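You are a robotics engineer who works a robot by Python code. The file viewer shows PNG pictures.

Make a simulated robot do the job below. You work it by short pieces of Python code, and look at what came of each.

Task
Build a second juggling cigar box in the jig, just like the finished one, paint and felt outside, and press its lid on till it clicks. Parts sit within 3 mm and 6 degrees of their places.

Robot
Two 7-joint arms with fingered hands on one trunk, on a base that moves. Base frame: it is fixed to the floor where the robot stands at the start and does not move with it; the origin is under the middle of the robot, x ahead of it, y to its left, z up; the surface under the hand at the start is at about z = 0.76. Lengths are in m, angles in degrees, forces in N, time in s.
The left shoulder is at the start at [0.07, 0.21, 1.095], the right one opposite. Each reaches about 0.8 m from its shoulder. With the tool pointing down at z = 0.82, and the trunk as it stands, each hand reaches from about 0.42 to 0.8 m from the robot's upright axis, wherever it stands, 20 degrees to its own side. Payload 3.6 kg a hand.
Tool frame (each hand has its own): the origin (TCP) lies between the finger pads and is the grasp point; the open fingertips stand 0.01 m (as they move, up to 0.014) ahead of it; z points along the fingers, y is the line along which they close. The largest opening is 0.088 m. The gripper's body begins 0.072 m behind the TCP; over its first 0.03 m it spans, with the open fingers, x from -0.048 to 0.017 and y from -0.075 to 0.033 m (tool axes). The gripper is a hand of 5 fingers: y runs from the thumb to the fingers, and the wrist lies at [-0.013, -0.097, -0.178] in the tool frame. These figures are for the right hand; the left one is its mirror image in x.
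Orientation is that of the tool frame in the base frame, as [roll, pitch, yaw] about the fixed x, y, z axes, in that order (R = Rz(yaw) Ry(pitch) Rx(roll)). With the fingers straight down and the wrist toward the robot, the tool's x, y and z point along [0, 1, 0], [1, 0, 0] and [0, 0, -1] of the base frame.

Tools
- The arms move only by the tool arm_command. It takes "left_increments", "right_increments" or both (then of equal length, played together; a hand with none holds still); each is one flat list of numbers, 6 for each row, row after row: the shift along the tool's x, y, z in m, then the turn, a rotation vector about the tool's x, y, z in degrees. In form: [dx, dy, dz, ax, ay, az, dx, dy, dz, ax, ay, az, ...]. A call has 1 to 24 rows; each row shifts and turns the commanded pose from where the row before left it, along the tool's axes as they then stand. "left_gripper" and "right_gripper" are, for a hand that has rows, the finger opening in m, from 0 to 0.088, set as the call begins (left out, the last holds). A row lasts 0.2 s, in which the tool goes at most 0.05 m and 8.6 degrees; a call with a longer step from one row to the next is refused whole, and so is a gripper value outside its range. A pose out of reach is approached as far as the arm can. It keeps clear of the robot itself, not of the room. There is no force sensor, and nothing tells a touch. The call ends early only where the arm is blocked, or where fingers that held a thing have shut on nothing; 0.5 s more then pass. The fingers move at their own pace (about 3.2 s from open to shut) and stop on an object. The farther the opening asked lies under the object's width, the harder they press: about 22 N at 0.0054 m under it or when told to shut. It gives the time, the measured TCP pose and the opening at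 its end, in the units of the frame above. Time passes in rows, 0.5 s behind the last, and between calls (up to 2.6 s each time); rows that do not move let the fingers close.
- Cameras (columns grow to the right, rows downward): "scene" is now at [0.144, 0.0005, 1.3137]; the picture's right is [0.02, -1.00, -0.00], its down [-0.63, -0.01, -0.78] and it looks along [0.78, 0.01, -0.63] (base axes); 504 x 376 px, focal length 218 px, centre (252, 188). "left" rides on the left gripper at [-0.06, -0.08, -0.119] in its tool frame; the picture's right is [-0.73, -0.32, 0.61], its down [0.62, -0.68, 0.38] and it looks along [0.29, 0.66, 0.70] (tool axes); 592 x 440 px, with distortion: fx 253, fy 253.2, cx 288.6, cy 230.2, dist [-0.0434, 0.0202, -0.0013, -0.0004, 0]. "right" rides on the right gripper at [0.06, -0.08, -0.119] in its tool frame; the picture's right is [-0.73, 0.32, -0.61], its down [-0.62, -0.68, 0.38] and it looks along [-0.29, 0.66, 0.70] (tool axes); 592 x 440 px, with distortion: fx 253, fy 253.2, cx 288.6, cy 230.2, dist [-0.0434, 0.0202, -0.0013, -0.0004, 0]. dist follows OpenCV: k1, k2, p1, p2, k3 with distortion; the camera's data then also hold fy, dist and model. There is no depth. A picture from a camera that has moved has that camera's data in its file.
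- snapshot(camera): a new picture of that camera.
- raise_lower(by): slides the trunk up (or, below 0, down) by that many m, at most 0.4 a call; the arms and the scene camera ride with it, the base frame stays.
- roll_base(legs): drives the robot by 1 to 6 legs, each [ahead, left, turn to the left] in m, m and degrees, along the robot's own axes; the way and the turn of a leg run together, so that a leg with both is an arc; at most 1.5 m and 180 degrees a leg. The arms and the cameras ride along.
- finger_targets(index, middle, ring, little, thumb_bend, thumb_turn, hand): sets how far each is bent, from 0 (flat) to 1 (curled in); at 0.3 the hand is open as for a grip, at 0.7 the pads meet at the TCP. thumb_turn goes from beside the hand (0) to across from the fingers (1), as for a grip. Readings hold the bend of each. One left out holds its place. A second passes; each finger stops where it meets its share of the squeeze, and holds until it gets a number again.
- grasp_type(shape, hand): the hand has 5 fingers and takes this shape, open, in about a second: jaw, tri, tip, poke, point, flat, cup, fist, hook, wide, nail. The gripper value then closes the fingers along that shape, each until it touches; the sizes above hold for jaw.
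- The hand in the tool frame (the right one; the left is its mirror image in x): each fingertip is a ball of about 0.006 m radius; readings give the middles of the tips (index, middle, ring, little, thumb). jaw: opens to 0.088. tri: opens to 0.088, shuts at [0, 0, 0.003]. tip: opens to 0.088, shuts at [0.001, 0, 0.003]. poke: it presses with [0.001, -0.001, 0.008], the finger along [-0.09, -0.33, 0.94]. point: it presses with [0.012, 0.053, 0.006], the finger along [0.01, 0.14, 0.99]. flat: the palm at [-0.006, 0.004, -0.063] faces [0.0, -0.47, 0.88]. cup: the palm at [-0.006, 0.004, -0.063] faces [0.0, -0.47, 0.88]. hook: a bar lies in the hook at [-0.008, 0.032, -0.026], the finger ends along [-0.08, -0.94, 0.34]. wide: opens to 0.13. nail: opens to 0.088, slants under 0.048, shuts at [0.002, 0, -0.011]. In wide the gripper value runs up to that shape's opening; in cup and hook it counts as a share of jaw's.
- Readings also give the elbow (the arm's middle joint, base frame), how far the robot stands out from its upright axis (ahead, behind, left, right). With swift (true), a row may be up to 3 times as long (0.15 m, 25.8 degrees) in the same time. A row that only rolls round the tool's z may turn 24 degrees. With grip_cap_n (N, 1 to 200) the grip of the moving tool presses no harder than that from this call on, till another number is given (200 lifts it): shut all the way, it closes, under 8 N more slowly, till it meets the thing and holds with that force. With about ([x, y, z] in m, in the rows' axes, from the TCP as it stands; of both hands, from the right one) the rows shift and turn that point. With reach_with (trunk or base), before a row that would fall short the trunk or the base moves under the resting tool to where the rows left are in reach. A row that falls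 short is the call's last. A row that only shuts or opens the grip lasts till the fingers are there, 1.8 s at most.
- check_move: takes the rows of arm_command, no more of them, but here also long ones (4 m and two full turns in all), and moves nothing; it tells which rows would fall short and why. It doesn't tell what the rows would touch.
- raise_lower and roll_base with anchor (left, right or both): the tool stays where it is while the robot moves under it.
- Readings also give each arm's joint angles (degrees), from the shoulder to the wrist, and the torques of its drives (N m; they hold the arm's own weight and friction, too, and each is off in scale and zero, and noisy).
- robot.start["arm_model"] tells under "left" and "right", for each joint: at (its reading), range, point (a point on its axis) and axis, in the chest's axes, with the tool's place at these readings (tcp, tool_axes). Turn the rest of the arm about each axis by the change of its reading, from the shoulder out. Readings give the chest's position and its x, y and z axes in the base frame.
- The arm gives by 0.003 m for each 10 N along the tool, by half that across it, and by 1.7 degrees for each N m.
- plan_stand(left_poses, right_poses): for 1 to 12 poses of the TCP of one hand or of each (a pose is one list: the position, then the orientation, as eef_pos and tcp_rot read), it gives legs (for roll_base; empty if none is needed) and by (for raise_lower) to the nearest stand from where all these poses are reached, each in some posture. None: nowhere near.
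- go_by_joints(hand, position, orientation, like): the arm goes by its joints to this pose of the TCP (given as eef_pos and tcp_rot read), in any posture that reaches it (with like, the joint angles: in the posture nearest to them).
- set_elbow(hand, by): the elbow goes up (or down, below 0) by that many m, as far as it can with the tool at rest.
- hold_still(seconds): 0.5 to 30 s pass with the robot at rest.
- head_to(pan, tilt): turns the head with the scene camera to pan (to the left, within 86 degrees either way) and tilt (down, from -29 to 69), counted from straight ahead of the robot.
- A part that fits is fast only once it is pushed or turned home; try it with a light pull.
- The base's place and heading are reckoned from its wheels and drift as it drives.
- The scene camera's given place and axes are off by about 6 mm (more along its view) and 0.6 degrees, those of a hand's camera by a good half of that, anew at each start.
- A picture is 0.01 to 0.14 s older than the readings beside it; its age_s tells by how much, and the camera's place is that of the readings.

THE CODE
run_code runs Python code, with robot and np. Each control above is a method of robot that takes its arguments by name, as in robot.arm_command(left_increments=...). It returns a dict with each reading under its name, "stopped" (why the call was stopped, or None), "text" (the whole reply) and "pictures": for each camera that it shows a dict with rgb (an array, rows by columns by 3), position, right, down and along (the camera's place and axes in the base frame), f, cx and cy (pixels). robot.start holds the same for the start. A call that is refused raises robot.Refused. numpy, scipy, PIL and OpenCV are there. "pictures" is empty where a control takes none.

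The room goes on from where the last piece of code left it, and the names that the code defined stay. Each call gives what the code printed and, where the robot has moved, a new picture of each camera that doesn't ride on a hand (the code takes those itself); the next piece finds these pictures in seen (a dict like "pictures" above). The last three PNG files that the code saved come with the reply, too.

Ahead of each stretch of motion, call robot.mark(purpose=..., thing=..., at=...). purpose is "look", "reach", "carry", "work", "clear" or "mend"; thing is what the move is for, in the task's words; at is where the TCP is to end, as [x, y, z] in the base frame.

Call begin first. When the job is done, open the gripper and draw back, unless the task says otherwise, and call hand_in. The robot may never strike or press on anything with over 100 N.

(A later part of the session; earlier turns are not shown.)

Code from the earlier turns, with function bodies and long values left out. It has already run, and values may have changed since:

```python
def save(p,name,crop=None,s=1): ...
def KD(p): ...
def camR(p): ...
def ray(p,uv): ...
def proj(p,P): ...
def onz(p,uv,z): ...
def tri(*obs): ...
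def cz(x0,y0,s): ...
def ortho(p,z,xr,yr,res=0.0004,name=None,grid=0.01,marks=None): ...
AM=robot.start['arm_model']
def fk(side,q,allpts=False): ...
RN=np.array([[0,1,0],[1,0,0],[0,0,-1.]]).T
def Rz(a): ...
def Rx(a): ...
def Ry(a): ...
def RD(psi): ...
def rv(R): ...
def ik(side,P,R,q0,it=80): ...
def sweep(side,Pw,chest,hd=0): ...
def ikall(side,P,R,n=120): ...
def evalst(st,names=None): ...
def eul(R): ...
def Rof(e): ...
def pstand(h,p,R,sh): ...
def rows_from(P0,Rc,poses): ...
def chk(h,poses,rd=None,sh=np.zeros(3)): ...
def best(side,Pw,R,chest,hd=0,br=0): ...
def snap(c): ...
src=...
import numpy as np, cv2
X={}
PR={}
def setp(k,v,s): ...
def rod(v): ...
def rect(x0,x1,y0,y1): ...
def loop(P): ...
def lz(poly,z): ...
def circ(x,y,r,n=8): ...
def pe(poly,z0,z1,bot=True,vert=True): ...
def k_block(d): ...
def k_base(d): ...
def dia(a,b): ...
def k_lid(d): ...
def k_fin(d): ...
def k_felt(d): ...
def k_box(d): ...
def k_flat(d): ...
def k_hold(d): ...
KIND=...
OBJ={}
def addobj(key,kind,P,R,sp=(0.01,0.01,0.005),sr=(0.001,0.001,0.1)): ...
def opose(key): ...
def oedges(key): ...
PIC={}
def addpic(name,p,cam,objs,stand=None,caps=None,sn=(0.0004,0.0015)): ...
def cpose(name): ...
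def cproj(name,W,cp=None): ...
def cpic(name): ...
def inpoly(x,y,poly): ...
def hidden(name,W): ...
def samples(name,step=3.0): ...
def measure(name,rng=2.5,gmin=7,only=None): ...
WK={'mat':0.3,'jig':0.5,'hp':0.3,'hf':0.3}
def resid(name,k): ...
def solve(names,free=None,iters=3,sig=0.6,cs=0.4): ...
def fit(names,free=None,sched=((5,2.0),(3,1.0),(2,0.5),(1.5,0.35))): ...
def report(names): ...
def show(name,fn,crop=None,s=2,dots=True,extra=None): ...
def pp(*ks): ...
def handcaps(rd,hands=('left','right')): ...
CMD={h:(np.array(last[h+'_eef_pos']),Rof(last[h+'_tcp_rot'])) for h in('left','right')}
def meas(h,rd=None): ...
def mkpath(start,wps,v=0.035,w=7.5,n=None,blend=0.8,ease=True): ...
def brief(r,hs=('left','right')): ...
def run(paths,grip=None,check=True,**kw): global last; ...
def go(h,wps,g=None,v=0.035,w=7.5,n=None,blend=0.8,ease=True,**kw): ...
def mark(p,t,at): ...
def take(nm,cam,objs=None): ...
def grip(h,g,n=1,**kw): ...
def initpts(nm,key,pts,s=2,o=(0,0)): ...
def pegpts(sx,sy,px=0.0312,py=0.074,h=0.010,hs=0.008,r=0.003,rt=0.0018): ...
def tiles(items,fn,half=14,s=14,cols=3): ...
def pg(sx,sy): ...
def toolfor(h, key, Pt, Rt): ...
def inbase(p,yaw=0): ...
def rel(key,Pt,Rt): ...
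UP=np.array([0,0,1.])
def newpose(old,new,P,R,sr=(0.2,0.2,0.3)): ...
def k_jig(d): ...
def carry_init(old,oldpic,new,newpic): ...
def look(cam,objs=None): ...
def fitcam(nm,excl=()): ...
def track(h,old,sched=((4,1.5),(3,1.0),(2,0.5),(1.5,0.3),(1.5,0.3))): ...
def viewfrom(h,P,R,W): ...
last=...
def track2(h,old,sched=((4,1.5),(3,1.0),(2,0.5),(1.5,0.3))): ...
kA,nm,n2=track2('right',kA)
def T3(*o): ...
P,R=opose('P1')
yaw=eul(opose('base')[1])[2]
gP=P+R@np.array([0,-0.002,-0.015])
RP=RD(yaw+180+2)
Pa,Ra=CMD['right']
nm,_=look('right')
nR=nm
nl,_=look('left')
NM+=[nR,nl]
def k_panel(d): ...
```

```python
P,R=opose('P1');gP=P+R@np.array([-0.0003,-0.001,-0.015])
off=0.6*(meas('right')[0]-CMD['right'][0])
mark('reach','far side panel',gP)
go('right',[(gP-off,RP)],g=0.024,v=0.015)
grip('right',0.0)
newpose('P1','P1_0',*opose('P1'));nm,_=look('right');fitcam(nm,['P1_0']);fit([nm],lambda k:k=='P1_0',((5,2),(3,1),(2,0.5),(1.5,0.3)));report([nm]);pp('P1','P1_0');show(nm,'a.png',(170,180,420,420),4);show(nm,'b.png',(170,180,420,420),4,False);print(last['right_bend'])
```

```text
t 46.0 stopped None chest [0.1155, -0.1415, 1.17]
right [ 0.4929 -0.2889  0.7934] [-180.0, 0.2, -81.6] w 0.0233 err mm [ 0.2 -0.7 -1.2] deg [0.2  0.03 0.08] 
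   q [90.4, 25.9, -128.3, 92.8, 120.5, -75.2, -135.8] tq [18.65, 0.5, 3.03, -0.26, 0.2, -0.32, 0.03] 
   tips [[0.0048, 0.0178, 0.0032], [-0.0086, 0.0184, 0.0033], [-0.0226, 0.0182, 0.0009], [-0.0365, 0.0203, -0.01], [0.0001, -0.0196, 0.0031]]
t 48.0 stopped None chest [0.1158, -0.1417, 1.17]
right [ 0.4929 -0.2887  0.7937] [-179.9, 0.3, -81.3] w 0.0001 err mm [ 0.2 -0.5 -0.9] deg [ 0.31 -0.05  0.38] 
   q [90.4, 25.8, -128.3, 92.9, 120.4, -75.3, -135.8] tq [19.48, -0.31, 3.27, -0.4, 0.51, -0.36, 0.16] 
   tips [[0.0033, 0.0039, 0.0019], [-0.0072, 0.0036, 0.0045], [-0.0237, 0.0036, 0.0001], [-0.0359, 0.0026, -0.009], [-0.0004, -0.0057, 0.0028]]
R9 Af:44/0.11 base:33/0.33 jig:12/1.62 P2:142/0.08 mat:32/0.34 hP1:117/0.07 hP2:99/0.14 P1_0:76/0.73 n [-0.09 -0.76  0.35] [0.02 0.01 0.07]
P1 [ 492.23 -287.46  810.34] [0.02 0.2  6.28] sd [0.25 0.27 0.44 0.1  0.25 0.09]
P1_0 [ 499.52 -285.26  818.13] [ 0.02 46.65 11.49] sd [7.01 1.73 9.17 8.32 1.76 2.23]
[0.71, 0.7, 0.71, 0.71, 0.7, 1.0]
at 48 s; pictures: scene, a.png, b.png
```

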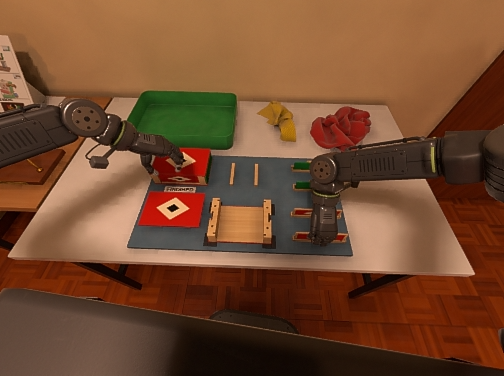

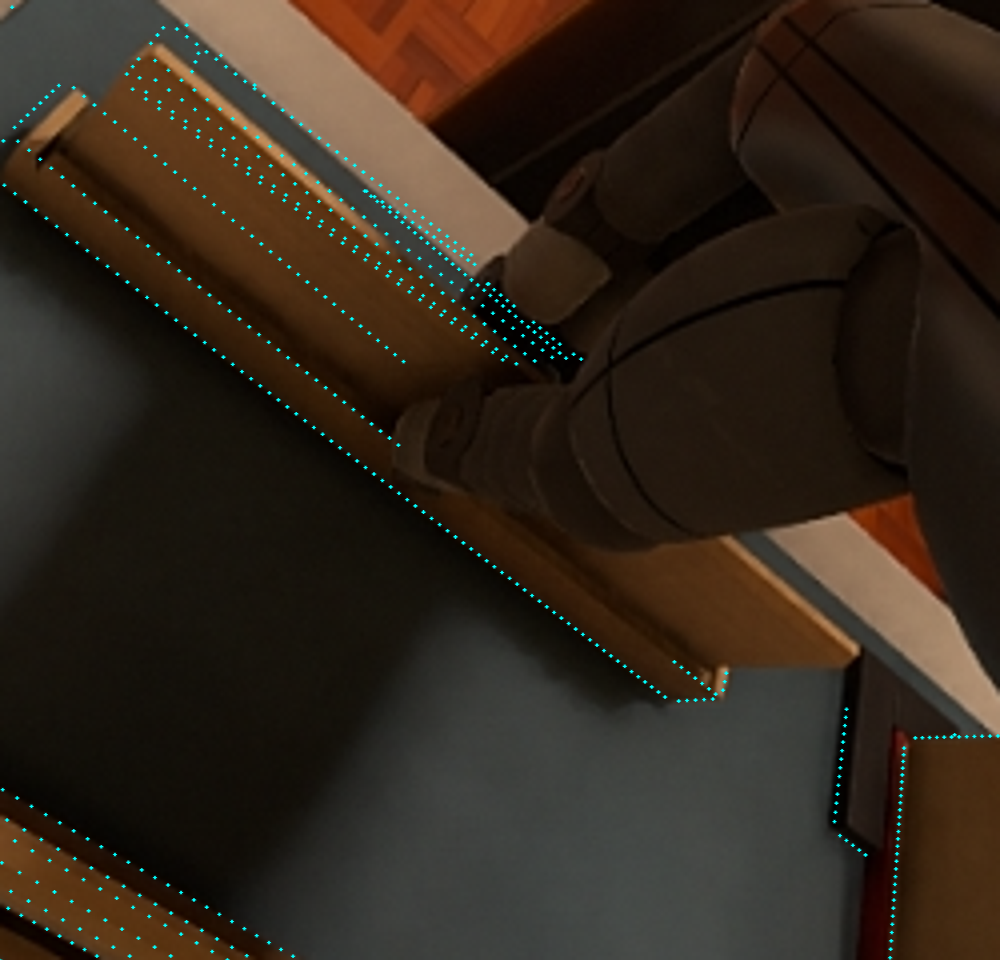

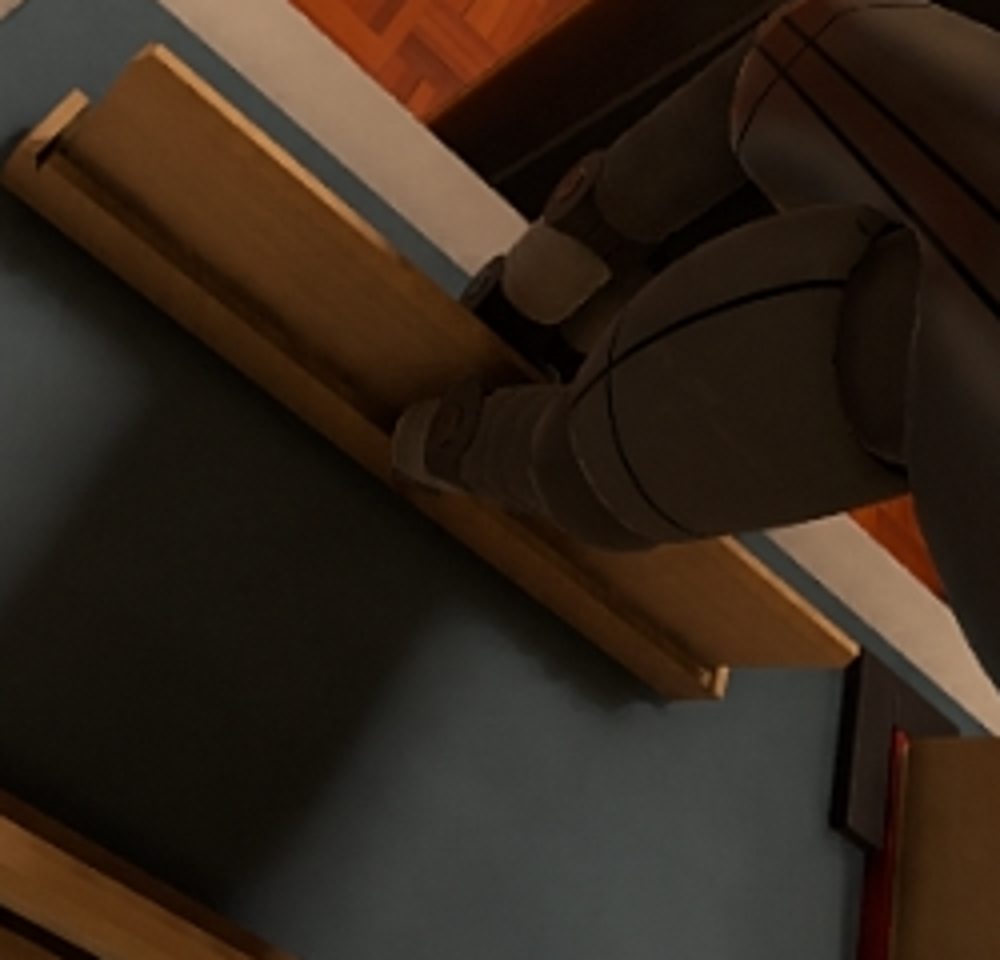

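```python
def handcaps(rd,hands=('left','right')):
    out=[]
    for h in hands:
        P=np.array(rd[h+'_eef_pos']);R=Rof(rd[h+'_tcp_rot']);ft=np.array(rd[h+'_fingertips']);s=1 if h=='right' else -1
        for i,t in enumerate(ft):
            if i==4: path=[(t,0.0085),(t+[0,-0.004,-0.018],0.009),(np.array([0,t[1]*0.7-0.012,-0.04]),0.011),(np.array([0,-0.012+t[1]*0.2,-0.065]),0.014)]
            else: path=[(t,0.0075),(np.array([t[0],t[1]*0.7+0.019,-0.015]),0.009),(np.array([t[0],0.028,-0.05]),0.011)]
            for (a,ra),(b,rb_) in zip(path[:-1],path[1:]):
                for u in np.linspace(0,1,5): out.append((P+R@(a+(b-a)*u),ra+(rb_-ra)*u))
    return out
PIC[nm]['caps']=handcaps(last)
addobj('P1_0','panel',*opose('P1'),sp=(0.002,0.002,0.002),sr=(0.02,0.05,0.02))
fit([nm],lambda k:k=='P1_0',((2,0.7),(1.5,0.4),(1.2,0.3)));report([nm]);pp('P1_0')
Pa,Ra=CMD['right'];tPf=inbase((0.0506,0,X['d_panel'][2]),180)
mark('carry','far side panel',tPf[0]-0.016*UP)
go('right',[(Pa+0.018*UP,Ra),(Pa+0.062*UP,Rz(-4)@Ra)],v=[0.008,0.018])
def carry_init(old,oldpic,new,newpic):
    Po,Ro=opose(old);C0,Rc0=cpose(oldpic);C1,Rc1=cpose(newpic);D=Rc1@Rc0.T
    addobj(new,OBJ[old][0],C1+D@(Po-C0),D@Ro,sp=(0.003,0.003,0.003),sr=(0.08,0.08,0.1))
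kP,nm=track('right','P1_0',((2,0.7),(1.5,0.4)));pp(kP);show(nm,'a.png',(170,180,420,420),4);show(nm,'b.png',(170,180,420,420),4,False)
```

```text
R9 Af:41/0.08 base:33/0.32 jig:14/0.61 P2:143/0.08 mat:51/0.27 hP1:127/0.07 hP2:96/0.14 P1_0:56/0.03 n [-0.09 -0.76  0.35] [0.02 0.01 0.07]
P1_0 [ 492.38 -287.35  811.55] [ 0.32 -1.17  6.08] sd [0.97 0.43 1.21 0.72 2.22 0.65]
t 49.6 stopped None chest [0.1154, -0.1416, 1.1699]
right [ 0.4927 -0.2883  0.8571] [-179.8, 0.1, -85.6] w 0.0001 err mm [-0.  -0.1  0.5] deg [ 0.11 -0.19  0.08] 
   q [98.4, 29.7, -126.7, 99.4, 125.4, -78.0, -130.8] tq [19.74, -0.63, 3.18, -1.06, 0.3, -0.32, 0.0] 
   tips [[0.0041, 0.007, 0.0034], [-0.0063, 0.0038, 0.0047], [-0.0224, 0.0008, 0.0002], [-0.0358, -0.0005, -0.0096], [0.002, -0.005, 0.0029]]
R10 Af:95/0.30 Bf:82/0.16 base:38/0.18 jig:12/0.40 P2:256/0.25 mat:55/0.70 hP1:177/0.95 hP2:30/1.51 P1_r10:50/0.75 n [-0.74 -0.37  0.16] [ 0.2  -0.13 -0.07]
P1_r10 [ 494.39 -287.17  872.42] [2.42 2.61 1.96] sd [1.69 2.73 2.29 2.28 2.03 1.32]
at 50 s; pictures: scene, a.png, b.png
```

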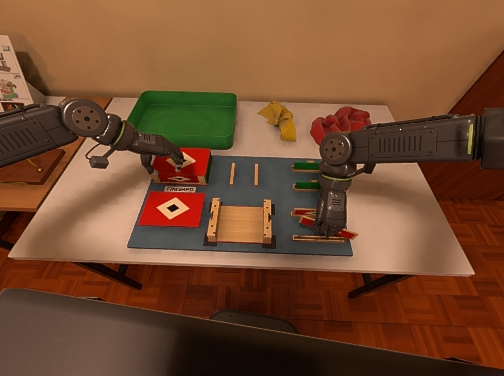

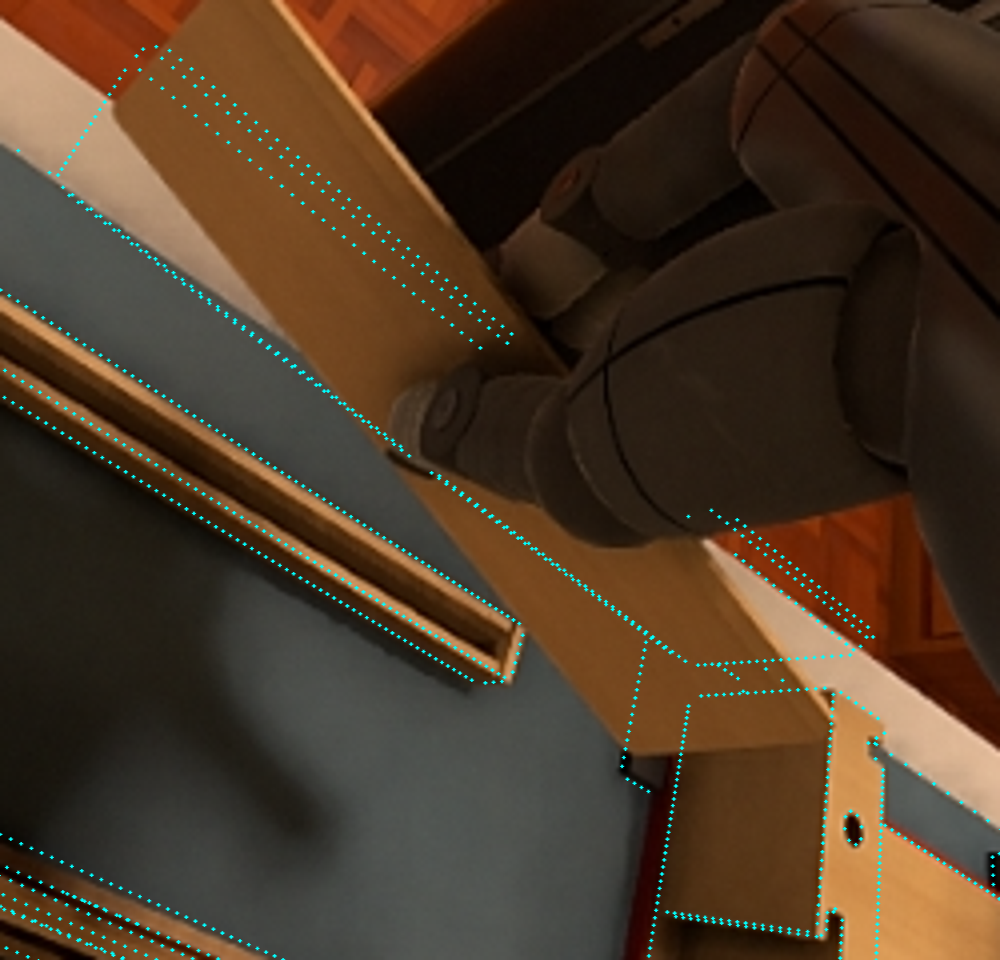

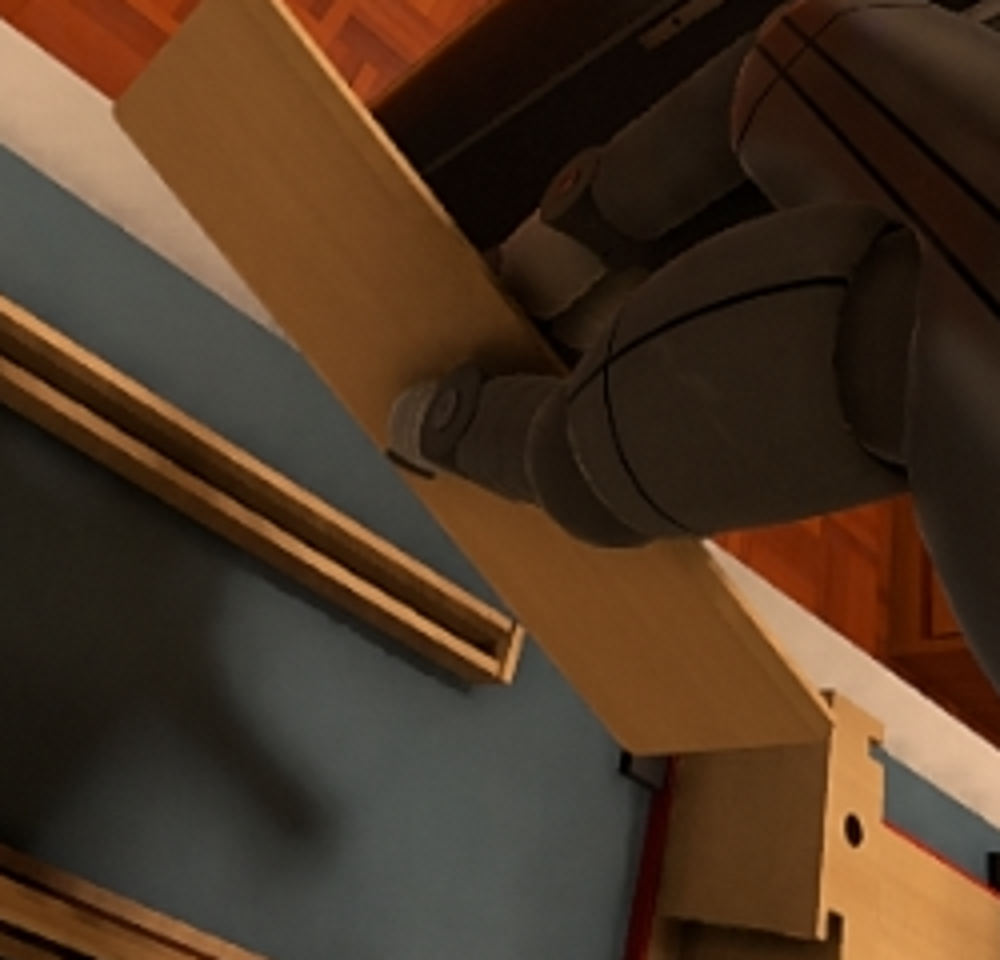

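```python
PL,PH=X['d_panel'][0],X['d_panel'][2]
PR[kP]=(PR[kP][0],np.array([0.005]*3+[0.3]*3))
initpts(nm,kP,[((0.002,-PL/2,-PH+0.003),(113,108)),((0.001,PL/2-0.001,-PH),(634,754)),((0.002,PL/2,-0.003),(826,737)),((-0.001,PL/2-0.001,0),(834,718))],4,(170,180))
fitcam(nm,[kP]);fit([nm],lambda k:k==kP,((3,1),(2,0.7),(1.5,0.4),(1.2,0.3)))
n2,_=look('left');fitcam(n2,[kP]);fit([nm,n2],lambda q:q in(kP,'n_'+nm,'n_'+n2),((1.5,0.4),(1.2,0.3)));report([nm,n2]);pp(kP)
def inhand(h,k):
    P,R=meas(h);Po,Ro=opose(k);tips=np.array(last[h+'_fingertips'])@R.T+P;print('tips in part',np.round((tips-Po)@Ro*1e3,1).tolist(),'hand in part',np.round(eul(Ro.T@R@RN.T),1))
inhand('right',kP)
show(nm,'a.png',(170,150,420,420),4);show(n2,'b.png',(300,0,460,120),6)
```

```text
pt res [array([0.1, 0.2]), array([-0.4, -0.2]), array([-1.2,  0.8]), array([ 1.6, -0.7])]
R10 Af:89/0.27 Bf:70/0.12 base:38/0.19 jig:9/0.32 P2:219/0.22 mat:63/0.75 hP1:137/0.85 hP2:4/0.84 P1_r10:205/0.42 n [-0.76 -0.44  0.16] [ 0.19 -0.13 -0.07]
L15 Af:155/0.06 Bf:182/0.09 base:76/0.08 jig:62/0.35 lid0:304/0.08 fin:36/0.05 P2:88/0.26 F1:30/0.16 F2:31/0.21 s1:32/0.09 s2:48/0.05 mat:137/0.14 label:73/0.07 hP1:49/0.26 hP2:29/0.44 hF1:16/0.08 hF2:17/0.06 P1_r10:52/0.72 n [ 0.14 -0.07 -0.05] [-0.01 -0.01 -0.04]
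P1_r10 [ 492.68 -287.83  871.4 ] [  0.17  -3.35 -11.88] sd [0.51 0.41 0.45 0.5  0.61 0.4 ]
tips in part [[-6.5, -6.4, -17.4], [-6.4, 4.5, -18.7], [-7.8, 20.8, -14.1], [-9.7, 34.0, -4.2], [4.5, -1.0, -17.5]] hand in part [  -0.9   -3.1 -163.7]
at 50 s; pictures: a.png, b.png
```

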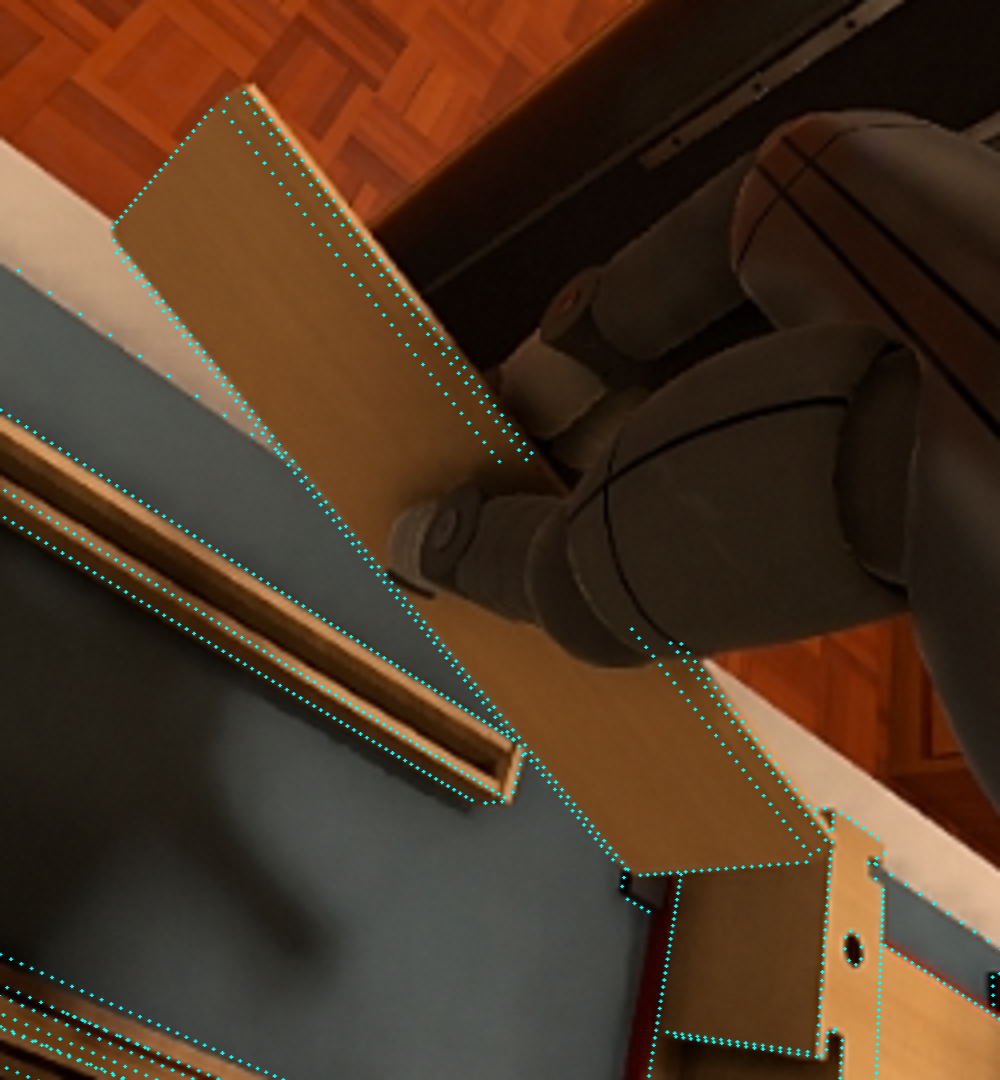

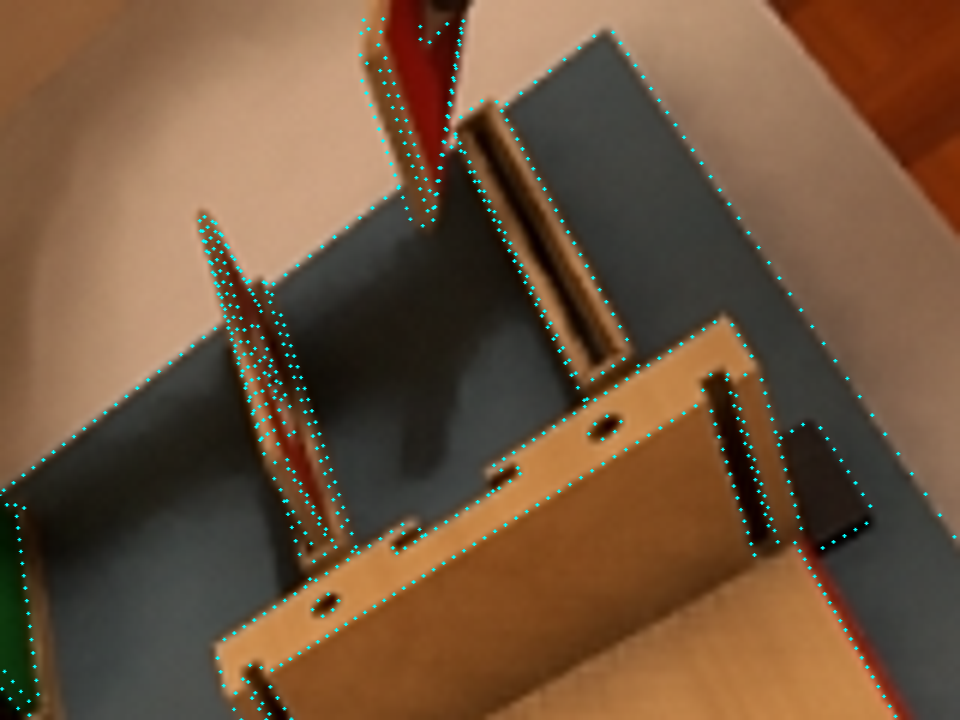

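```python
from scipy.spatial import ConvexHull
_samples=samples
SIL={'panel':lambda I:(I<12)|(I>=22)}
def samples(name,step=3.0):
    K,I,Tt,uv,tg=_samples(name,step);c=PIC[name];C,Rc=cpose(name);keep=np.ones(len(K),bool)
    for j,k in enumerate(c['objs']):
        kind=OBJ[k][0]
        if kind in SIL and (K==j).any():
            P,R=opose(k);E=oedges(k)[0]@R.T+P;sel=SIL[kind](np.arange(len(E)))
            d=P-C;d/=np.linalg.norm(d);e1=np.cross(d,[0.3,0.5,0.1]);e1/=np.linalg.norm(e1);B=np.array([e1,np.cross(d,e1),d]).T
            V=(E[sel].reshape(-1,3)-C)@B;eq=ConvexHull(V[:,:2]/V[:,2:]).equations
            q=np.where((K==j)&SIL[kind](I))[0];W=(E[I[q],0]+Tt[q,None]*(E[I[q],1]-E[I[q],0])-C)@B
            dist=((W[:,:2]/W[:,2:])@eq[:,:2].T+eq[:,2]).max(1);keep[q[dist<-1e-6]]=False
    return K[keep],I[keep],Tt[keep],uv[keep],tg[keep]
def fitcam(nm,excl=()):
    X['n_'+nm][:]=0
    for rng,cs in((4,2.0),(3,1.0),(2,0.5),(1.5,0.3),(1.2,0.3)):
        measure(nm,rng)
        for k in list(PIC[nm]['obs']):
            if k in excl or (rng>1.6 and OBJ[k][0] in('hp','hf','jig')): PIC[nm]['obs'].pop(k)
        solve([nm],lambda k:k=='n_'+nm,2,cs=cs)
fitcam(nm,[kP]);fitcam(n2,[kP]);fit([nm,n2],lambda q:q==kP,((3,1.5),(2,0.7),(1.5,0.4),(1.2,0.3)));report([nm,n2]);pp(kP);inhand('right',kP)
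show(nm,'a.png',(170,150,420,420),4)
```

```text
R10 Af:92/0.29 Bf:70/0.11 base:38/0.18 P2:116/0.21 mat:58/0.68 jig:9/0.34 hP1:113/0.83 hP2:6/0.66 P1_r10:142/0.07 n [-0.67 -0.47  0.3 ] [ 0.16 -0.17 -0.11]
L15 Af:155/0.06 Bf:182/0.09 base:76/0.08 lid0:304/0.08 fin:36/0.05 P2:49/0.13 F1:30/0.17 F2:31/0.22 s1:32/0.09 s2:48/0.05 mat:137/0.14 label:73/0.07 jig:62/0.35 hP1:49/0.24 hP2:29/0.42 hF1:16/0.07 hF2:17/0.05 P1_r10:30/0.40 n [ 0.15 -0.08 -0.05] [-0.01 -0.01 -0.04]
P1_r10 [ 493.11 -287.73  871.46] [ -0.24  -1.64 -11.77] sd [0.34 0.29 0.31 0.33 0.26 0.3 ]
tips in part [[-6.4, -6.4, -17.6], [-6.2, 4.4, -18.9], [-7.7, 20.7, -14.2], [-9.9, 33.9, -4.3], [4.6, -1.1, -17.4]] hand in part [  -0.8   -1.3 -163.8]
at 50 s; pictures: a.png
```

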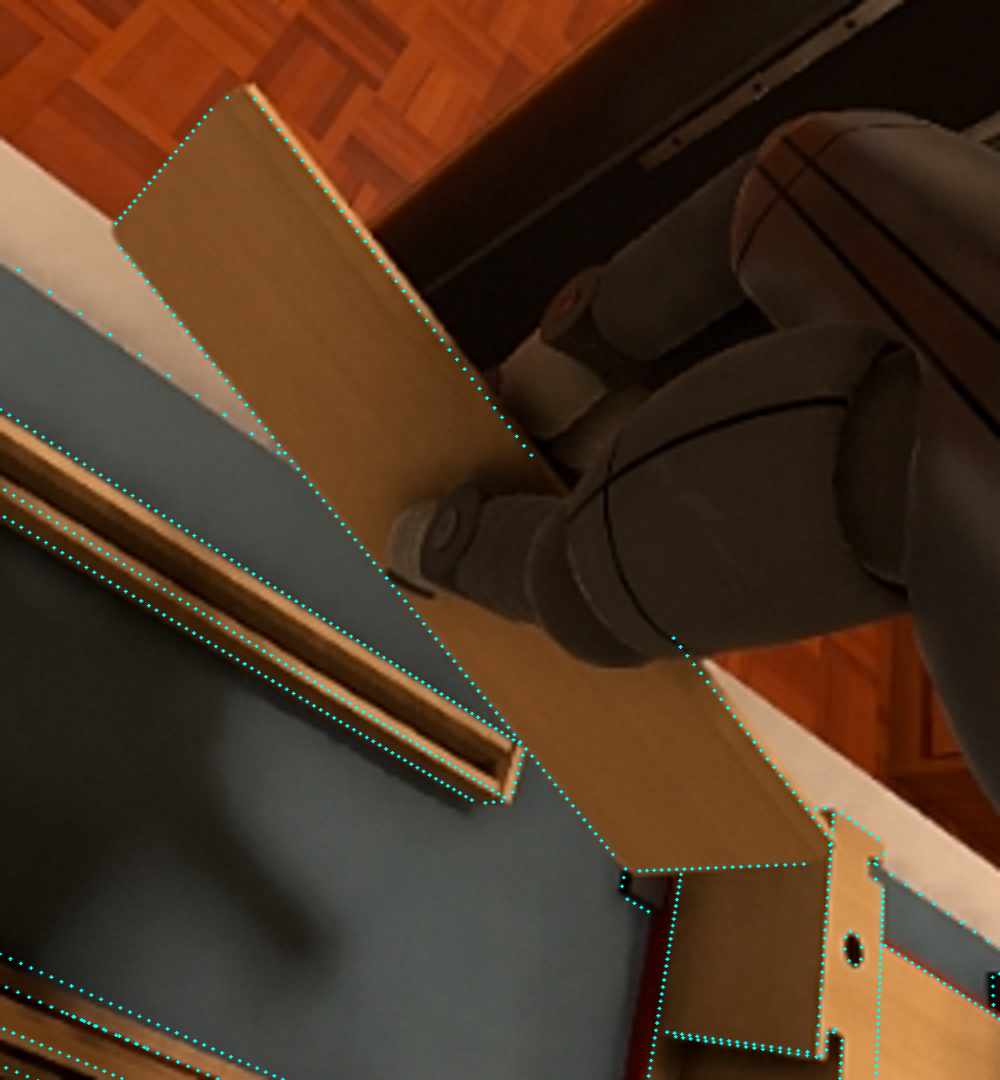

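```python
SIL['panel']=lambda I:((I>=4)&(I<12))|(I>=22)
HULL={'panel':lambda I:(I<12)|(I>=22)}
def samples(name,step=3.0):
    K,I,Tt,uv,tg=_samples(name,step);c=PIC[name];C,Rc=cpose(name);keep=np.ones(len(K),bool)
    for j,k in enumerate(c['objs']):
        kind=OBJ[k][0]
        if kind in SIL and (K==j).any():
            P,R=opose(k);E=oedges(k)[0]@R.T+P;sel=HULL[kind](np.arange(len(E)))
            d=P-C;d/=np.linalg.norm(d);e1=np.cross(d,[0.3,0.5,0.1]);e1/=np.linalg.norm(e1);B=np.array([e1,np.cross(d,e1),d]).T
            V=(E[sel].reshape(-1,3)-C)@B;eq=ConvexHull(V[:,:2]/V[:,2:]).equations
            q=np.where((K==j)&SIL[kind](I))[0];W=(E[I[q],0]+Tt[q,None]*(E[I[q],1]-E[I[q],0])-C)@B
            dist=((W[:,:2]/W[:,2:])@eq[:,:2].T+eq[:,2]).max(1);keep[q[dist<-1e-6]]=False
    return K[keep],I[keep],Tt[keep],uv[keep],tg[keep]
POL={'panel':lambda I:I<4}
def polarity(name,K,I,Tt,uv,n):
    pol=np.zeros(len(K))
    for j,k in enumerate(PIC[name]['objs']):
        if OBJ[k][0] in POL:
            q=np.where((K==j)&POL[OBJ[k][0]](I))[0]
            if not len(q): continue
            P,R=opose(k);E=oedges(k)[0][I[q]];d=E[:,1]-E[:,0];ins=np.cross([0,0,1],d/np.linalg.norm(d,axis=1)[:,None])
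            pol[q]=np.sign(((cproj(name,(E[:,0]+Tt[q,None]*d+ins*1e-4)@R.T+P)-uv[q])*n[q]).sum(1))
    return pol
msrc=src[src.index('def measure'):src.index('SKIP=set()')]
msrc=msrc.replace("    sc=np.where(pk,","    pk&=(polarity(name,K,I,Tt,uv,n)[:,None]*g[0]>=0)\n    sc=np.where(pk,")
exec(msrc)
fitcam(nm,[kP]);fit([nm,n2],lambda q:q==kP,((3,1.5),(2,0.7),(1.5,0.4),(1.2,0.3)));report([nm,n2]);pp(kP);inhand('right',kP)
show(nm,'a.png',(0,150,440,440),3)
```

```text
R10 Af:88/0.29 Bf:71/0.15 base:38/0.20 P2:177/0.19 mat:62/0.73 jig:9/0.27 hP1:113/0.84 hP2:7/0.78 P1_r10:168/0.05 n [-0.7 -0.5  0.2] [ 0.16 -0.15 -0.09]
L15 Af:155/0.06 Bf:182/0.09 base:76/0.08 lid0:304/0.08 fin:36/0.05 P2:62/0.19 F1:30/0.17 F2:31/0.22 s1:32/0.09 s2:48/0.05 mat:137/0.14 label:73/0.07 jig:62/0.35 hP1:49/0.24 hP2:29/0.42 hF1:16/0.07 hF2:17/0.05 P1_r10:30/0.09 n [ 0.15 -0.08 -0.05] [-0.01 -0.01 -0.04]
P1_r10 [ 491.47 -287.84  871.45] [ -0.02  -3.9  -12.  ] sd [0.46 0.37 0.34 0.44 0.4  0.33]
tips in part [[-5.5, -6.1, -17.4], [-5.4, 4.8, -18.7], [-6.8, 21.1, -14.1], [-8.7, 34.3, -4.1], [5.5, -0.7, -17.6]] hand in part [  -1.2   -3.5 -163.6]
at 50 s; pictures: a.png
```

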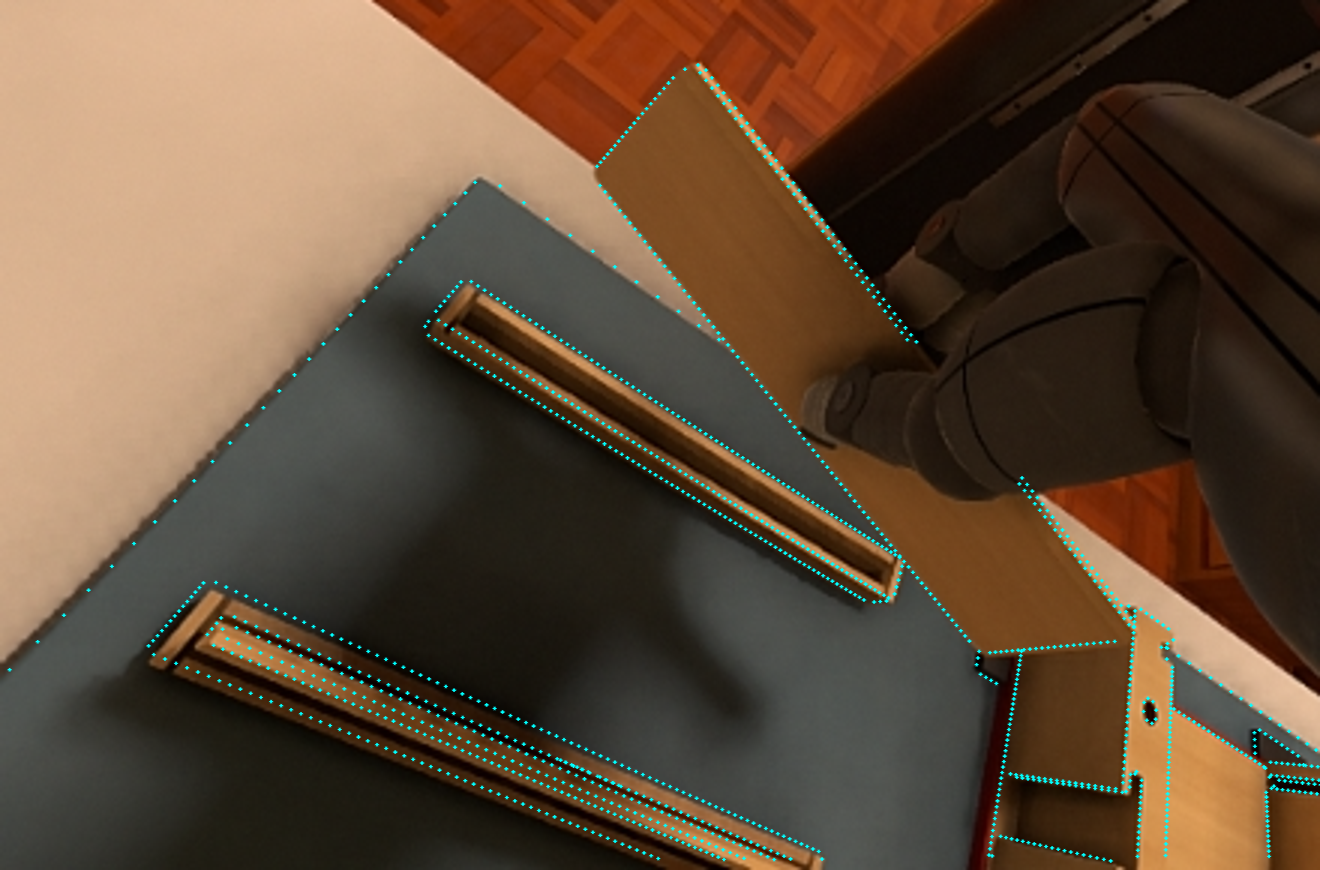

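```python
def fitcam(nm,excl=()):
    X['n_'+nm][:]=0
    for rng,cs in((3.5,2.0),(2.5,1.0),(2,0.5),(1.5,0.3),(1.2,0.3)):
        measure(nm,rng)
        for k in list(PIC[nm]['obs']):
            if k in excl or (rng>1.6 and OBJ[k][0] in('hp','hf','jig','panel','felt','mat')): PIC[nm]['obs'].pop(k)
        solve([nm],lambda k:k=='n_'+nm,2,cs=cs)
fitcam(nm,[kP]);fit([nm,n2],lambda q:q in(kP,'n_'+nm),((2,0.7),(1.5,0.4),(1.2,0.3)));report([nm,n2]);pp(kP)
def slot(sx):
    Pa,Ra=opose('Af');Pb,Rb=opose('Bf');gx=X['d_block'][3]
    a=Pa+Ra@np.array([sx*gx,0.007,0]);b=Pb+Rb@np.array([-sx*gx,0.007,0]);d=b-a
    return (a+b)/2+(PH-X['d_block'][2])*UP,Rz(np.degrees(np.arctan2(-d[0],d[1]))+(180 if sx>0 else 0))
tPf=slot(1);print(tPf[0],eul(tPf[1]))
Ph,Rh=toolfor('right',kP,tPf[0]+0.049*UP,tPf[1]);print(Ph,eul(Rh))
mark('carry','far side panel',Ph-0.049*UP)
Pa,Ra=CMD['right']
p=mkpath(CMD['right'],[(np.array([0.525,-0.19,0.868]),RD(103)),(Ph+0.012*UP,Rh),(Ph,Rh)],v=[0.035,0.035,0.012],w=7.7);print(len(p))
run({'right':p})
kP,nm,n2=track2('right',kP);rel(kP,*tPf);inhand('right',kP);show(nm,'a.png',(170,150,420,420),4);show(n2,'b.png',(300,20,520,240),5)
```

```text
R10 Af:91/0.17 Bf:69/0.10 base:36/0.16 jig:9/0.46 P2:208/0.11 mat:45/0.09 hP1:179/0.18 hP2:133/0.08 P1_r10:175/0.06 n [-0.56 -0.92  1.36] [ 0.11 -0.03  0.03]
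L15 Af:155/0.06 Bf:182/0.09 base:76/0.08 lid0:304/0.08 fin:36/0.05 P2:62/0.19 F1:30/0.17 F2:31/0.22 s1:32/0.09 s2:48/0.05 mat:137/0.14 label:73/0.07 jig:62/0.35 hP1:49/0.24 hP2:29/0.42 hF1:16/0.07 hF2:17/0.05 P1_r10:30/0.13 n [ 0.15 -0.08 -0.05] [-0.01 -0.01 -0.04]
P1_r10 [ 491.46 -287.4   872.1 ] [ -0.07  -3.38 -12.12] sd [0.4  0.31 0.33 0.39 0.35 0.29]
[ 0.5579 -0.0585  0.8166] [   0.       0.    -173.437]
[ 0.5574 -0.058   0.8501] [176.7819   1.0255 112.9715]
24
right hand would fall short: row 16, 17, 18, 19, 20, 21, 22 (row 16: joint 3, 5 at its end (1 is at the shoulder); short by 0.01 m and 7.0 degrees; another posture of the arm reaches the last pose; with reach_with the robot looks for a place from which the rows are in reach)
right fingertips at the last pose, as now bent (base frame): [[0.561, -0.052, 0.848], [0.563, -0.062, 0.847], [0.567, -0.079, 0.851], [0.571, -0.092, 0.862], [0.552, -0.058, 0.848]]
Traceback (most recent call last):
  File "code48", line 19, in <module>
    run({'right':p})
    ~~~^^^^^^^^^^^^^
  File "code18", line 26, in run
    if 'fall short' in t: print(t);raise RuntimeError('would fall short')
                                   ^^^^^^^^^^^^^^^^^^^^^^^^^^^^^^^^^^^^^^
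RuntimeError: would fall short
at 50 s; pictures: scene
```

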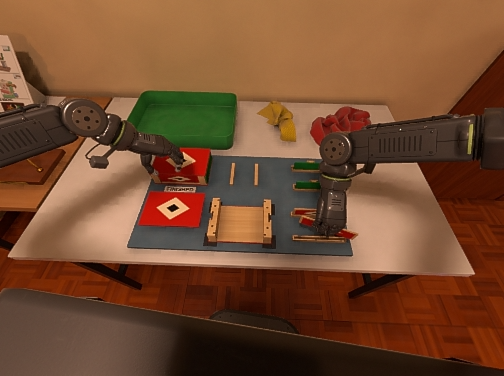

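```python
def ck(h,p): return robot.check_move(**{h+'_increments':rows_from(*CMD[h],p)})['text'].split('\n')[0]
for mid in [(0.56,-0.17,0.868),(0.59,-0.17,0.868),(0.55,-0.10,0.868),(0.58,-0.10,0.868),(0.52,-0.12,0.868),(0.6,-0.12,0.88)]:
    p=mkpath(CMD['right'],[(np.array(mid),RD(103)),(Ph+0.012*UP,Rh),(Ph,Rh)],v=[0.035,0.035,0.012],w=7.7);print(mid,len(p),ck('right',p))
```

```text
(0.56, -0.17, 0.868) 24 right hand would fall short: row 17, 18, 19, 20, 21, 22 (row 17: joint 3, 5 at its end (1 is at the shoulder); short by 0.01 m and 8.0 degrees; another posture of the arm reaches the last pose; with reach_with the robot looks for a place from which the rows are in reach)
(0.59, -0.17, 0.868) 24 right hand would fall short: row 17, 18, 19, 20, 21, 22 (row 17: joint 3, 5 at its end (1 is at the shoulder); short by 0.011 m and 7.0 degrees; another posture of the arm reaches the last pose; with reach_with the robot looks for a place from which the rows are in reach)
(0.55, -0.1, 0.868) 24 right hand would fall short: row 17, 18, 19, 20, 21, 22 (row 17: joint 3, 5 at its end (1 is at the shoulder); short by 0.004 m and 7.0 degrees; another posture of the arm reaches the last pose; with reach_with the robot looks for a place from which the rows are in reach)
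(0.58, -0.1, 0.868) 24 right hand would fall short: row 17, 18, 19, 20, 21, 22 (row 17: joint 3, 5 at its end (1 is at the shoulder); short by 0.004 m and 5.0 degrees; another posture of the arm reaches the last pose; with reach_with the robot looks for a place from which the rows are in reach)
(0.52, -0.12, 0.868) 24 right hand would fall short: row 17, 18, 19, 20, 21, 22 (row 17: joint 3, 5 at its end (1 is at the shoulder); short by 0.005 m and 6.0 degrees; another posture of the arm reaches the last pose; with reach_with the robot looks for a place from which the rows are in reach)
(0.6, -0.12, 0.88) 24 right hand would fall short: row 17, 18, 19, 20, 21, 22 (row 17: joint 3, 5 at its end (1 is at the shoulder); short by 0.005 m and 4.0 degrees; another posture of the arm reaches the last pose; with reach_with the robot looks for a place from which the rows are in reach)
at 50 s; pictures: scene
```

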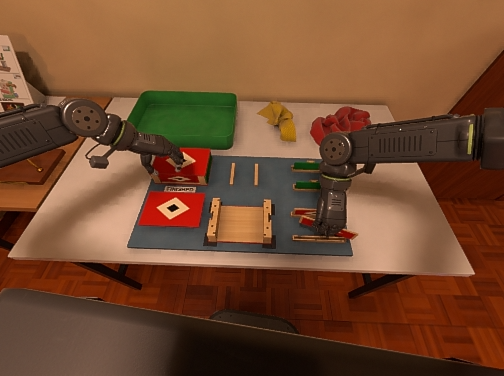

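```python
ch=np.array(last['chest position'])
p=mkpath(CMD['right'],[(np.array((0.55,-0.15,0.868)),RD(103)),(Ph+0.012*UP,Rh),(Ph,Rh)],v=[0.035,0.035,0.012],w=7.7)
for P,R in p[5::3]:
    ph,q,m,el=ikall('right',P-ch,R);print(round(eul(R@RN.T)[2]),[(int(ph[i]),round(el[i,2]+ch[2],2),q[0,i,[2,4,5,6]].astype(int).tolist()) for i in(55,65,75,85,95)])
def simik(side,path,q):
    q=np.array(q,float);rg=np.array(AM[side]['range']);out=[]
    for P,R in path:
        for it in range(6):
            p_,r,pts,axs=fk(side,q,True);e=np.r_[P-ch-p_,0.3*rv(R@r.T)];J=np.r_[np.cross(axs,p_-pts).T,0.3*axs.T]
            q=np.clip(q+np.degrees(J.T@np.linalg.solve(J@J.T+1e-5*np.eye(6),e)),rg[:,0],rg[:,1])
        out.append(q.copy())
    return np.array(out)
print(np.round(simik('right',p,last['right_joint angles'])[::2]))
```

```text
145 [(67, np.float64(1.03), [-67, 99, -94, -87]), (84, np.float64(1.08), [-87, 111, -81, -90]), (102, np.float64(1.14), [-108, 124, -69, -96]), (120, np.float64(1.2), [-127, 140, -60, -106]), (137, np.float64(1.24), [-143, 159, -53, -120])]
122 [(67, np.float64(1.03), [-67, 95, -80, -66]), (84, np.float64(1.09), [-88, 108, -67, -69]), (102, np.float64(1.14), [-108, 123, -55, -76]), (120, np.float64(1.2), [-127, 142, -45, -87]), (137, np.float64(1.25), [-143, 167, -39, -105])]
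100 [(67, np.float64(1.03), [-69, 85, -67, -41]), (84, np.float64(1.09), [-89, 97, -53, -41]), (102, np.float64(1.15), [-109, 111, -40, -46]), (120, np.float64(1.2), [-127, 133, -28, -59]), (137, np.float64(1.25), [-142, 170, -21, -87])]
77 [(67, np.float64(1.02), [-72, 65, -59, -8]), (84, np.float64(1.08), [-91, 72, -46, -1]), (102, np.float64(1.15), [-110, 77, -32, 4]), (120, np.float64(1.21), [-127, 82, -17, 10]), (137, np.float64(1.26), [-142, 80, -3, 21])]
54 [(67, np.float64(1.02), [-77, 42, -63, 27]), (84, np.float64(1.08), [-94, 45, -52, 40]), (102, np.float64(1.15), [-112, 45, -42, 54]), (120, np.float64(1.21), [-127, 39, -31, 72]), (137, np.float64(1.26), [-140, 25, -23, 100])]
32 [(67, np.float64(1.01), [-82, 26, -76, 58]), (84, np.float64(1.08), [-98, 32, -68, 72]), (102, np.float64(1.14), [-112, 35, -60, 85]), (120, np.float64(1.21), [-125, 37, -51, 100]), (137, np.float64(1.26), [-136, 35, -42, 116])]
23 [(67, np.float64(1.01), [-85, 21, -80, 68]), (84, np.float64(1.07), [-100, 28, -74, 82]), (102, np.float64(1.14), [-113, 34, -66, 95]), (120, np.float64(1.2), [-126, 38, -58, 108]), (137, np.float64(1.25), [-136, 40, -48, 122])]
[[  98.   29. -126.   98.  127.  -78. -130.]
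 [  97.   29. -125.   95.  132.  -73. -121.]
 [  96.   29. -124.   94.  136.  -66. -110.]
 [  96.   28. -123.   94.  138.  -57.  -99.]
 [  98.   28. -124.   96.  139.  -46.  -86.]
 [ 100.   25. -128.   98.  140.  -34.  -72.]
 [ 106.   21. -135.  102.  139.  -18.  -55.]
 [ 113.   11. -145.  107.  144.    1.  -39.]
 [ 119.   -1. -147.  111.  162.   16.  -33.]
 [ 127.  -18. -147.  114.  164.   27.  -12.]
 [ 137.  -23. -147.  115.  164.   30.   10.]
 [ 142.  -23. -147.  115.  164.   31.   20.]]
at 50 s; pictures: none, as the robot has not moved
```

```python
for mid,ps in [((0.54,-0.16,0.92),90),((0.54,-0.16,0.95),85),((0.54,-0.16,0.98),80),((0.58,-0.08,0.95),80),((0.60,-0.2,0.95),80),((0.56,-0.06,0.95),100)]:
    p=mkpath(CMD['right'],[(np.array(mid),RD(ps)),(Ph+0.02*UP,Rz(8)@Rh),(Ph,Rh)],v=[0.035,0.035,0.015],w=7.7);q=simik('right',p,last['right_joint angles']);print(mid,len(p),np.round(q[:,5].max()),np.round(q[-1]),ck('right',p)[:90])
```

```text
(0.54, -0.16, 0.92) 23 32.0 [ 141.  -23. -147.  115.  164.   32.   19.] right hand would fall short: row 16, 17, 18, 19, 20, 21, 22 (row 16: joint 3, 5 at its end
(0.54, -0.16, 0.95) 23 32.0 [ 141.  -23. -147.  115.  164.   32.   19.] every row is in reach
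(0.54, -0.16, 0.98) 23 32.0 [ 141.  -23. -147.  115.  164.   32.   19.] every row is in reach
(0.58, -0.08, 0.95) 23 32.0 [ 141.  -23. -147.  115.  164.   32.   19.] right hand would fall short: row 17, 18, 19, 20, 21, 22, 23 (row 17: joint 3, 5 at its end
(0.6, -0.2, 0.95) 23 32.0 [ 141.  -23. -147.  115.  164.   32.   19.] every row is in reach
(0.56, -0.06, 0.95) 23 32.0 [ 141.  -23. -147.  115.  164.   32.   19.] right hand would fall short: row 17, 18, 19, 20, 21, 22, 23 (row 17: joint 3, 5 at its end
at 50 s; pictures: scene
```

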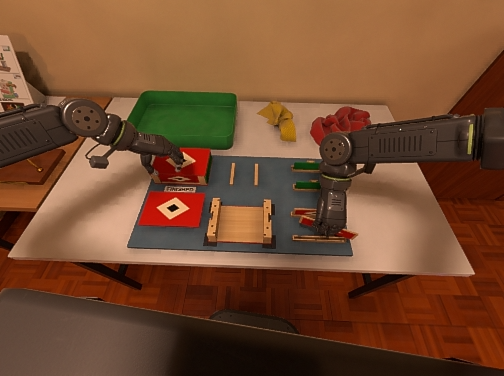

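```python
mark('carry','far side panel',Ph-0.049*UP)
go('right',[(np.array([0.53,-0.18,0.885]),RD(110))],w=7.7)
print(last['right_elbow'])
p=mkpath(CMD['right'],[(Ph+0.022*UP,Rz(6)@Rh),(Ph,Rh)],v=[0.035,0.012],w=7.7);print(ck('right',p))
```

```text
t 52.4 stopped None chest [0.1158, -0.1419, 1.1679]
right [ 0.5306 -0.1803  0.8863] [179.8, -0.1, -160.0] w 0.0001 err mm [ 0.6 -0.3  1.3] deg [ 0.15  0.16 -0.  ] 
   q [99.4, 33.7, -121.4, 104.8, 129.7, -39.7, -66.2] tq [18.38, 0.01, 4.08, -0.6, 0.31, 0.24, 0.02] 
   tips [[0.0093, 0.0049, 0.0022], [-0.0114, 0.0035, 0.0034], [-0.0224, 0.0008, 0.0002], [-0.0358, -0.0005, -0.0096], [-0.0005, -0.006, 0.0031]]
[0.4493, -0.5008, 1.1965]
every row is in reach
at 52 s; pictures: scene
```

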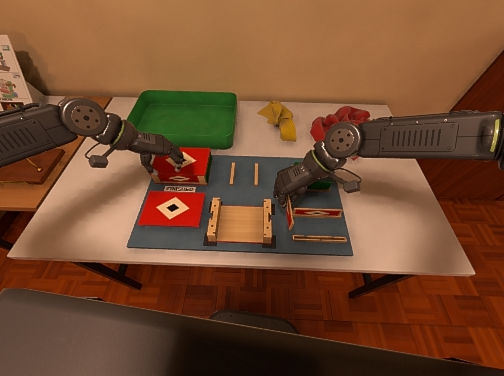

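```python
r=robot.set_elbow(hand='right',by=-0.08);last=r;brief(r,['right']);print(r['right_elbow'])
kP,nm=track('right',kP,((8,3),(5,2),(3,1),(2,0.5),(1.5,0.3)));pp(kP);inhand('right',kP);show(nm,'a.png',(170,150,420,420),4)
```

```text
t 53.6 stopped None chest [0.1173, -0.1408, 1.1708]
right [ 0.5301 -0.181   0.886 ] [179.7, 0.0, -159.9] w 0.0001 err mm [ 0.1 -1.   1. ] deg [0.28 0.1  0.1 ] 
   q [78.7, 39.0, -95.1, 104.5, 108.3, -55.3, -54.7] tq [17.89, 1.11, 4.4, 0.23, 0.3, 0.16, 0.02] 
   tips [[0.0061, 0.007, 0.0031], [-0.008, 0.0043, 0.0042], [-0.0224, 0.0008, 0.0002], [-0.0358, -0.0005, -0.0096], [-0.0012, -0.0052, 0.0027]]
[0.4357, -0.5213, 1.1186]
R11 Af:44/0.14 Bf:100/0.07 base:49/0.20 lid0:52/0.09 s1:34/0.09 s2:27/0.15 jig:60/0.09 P2:79/0.08 mat:93/0.07 hP1:68/0.07 hP2:34/0.11 P1_r11:135/0.06 n [-0.08 -0.36  0.59] [-0.03  0.    0.01]
P1_r11 [ 533.43 -180.    901.54] [  1.65  -0.25 -83.47] sd [0.55 0.6  0.64 0.45 0.82 0.53]
tips in part [[-4.9, -11.5, -18.3], [-5.6, 2.8, -19.8], [-5.5, 17.7, -16.2], [-7.3, 31.3, -6.8], [5.3, -1.6, -18.3]] hand in part [   1.5   -0.9 -166.5]
at 54 s; pictures: scene, a.png
```

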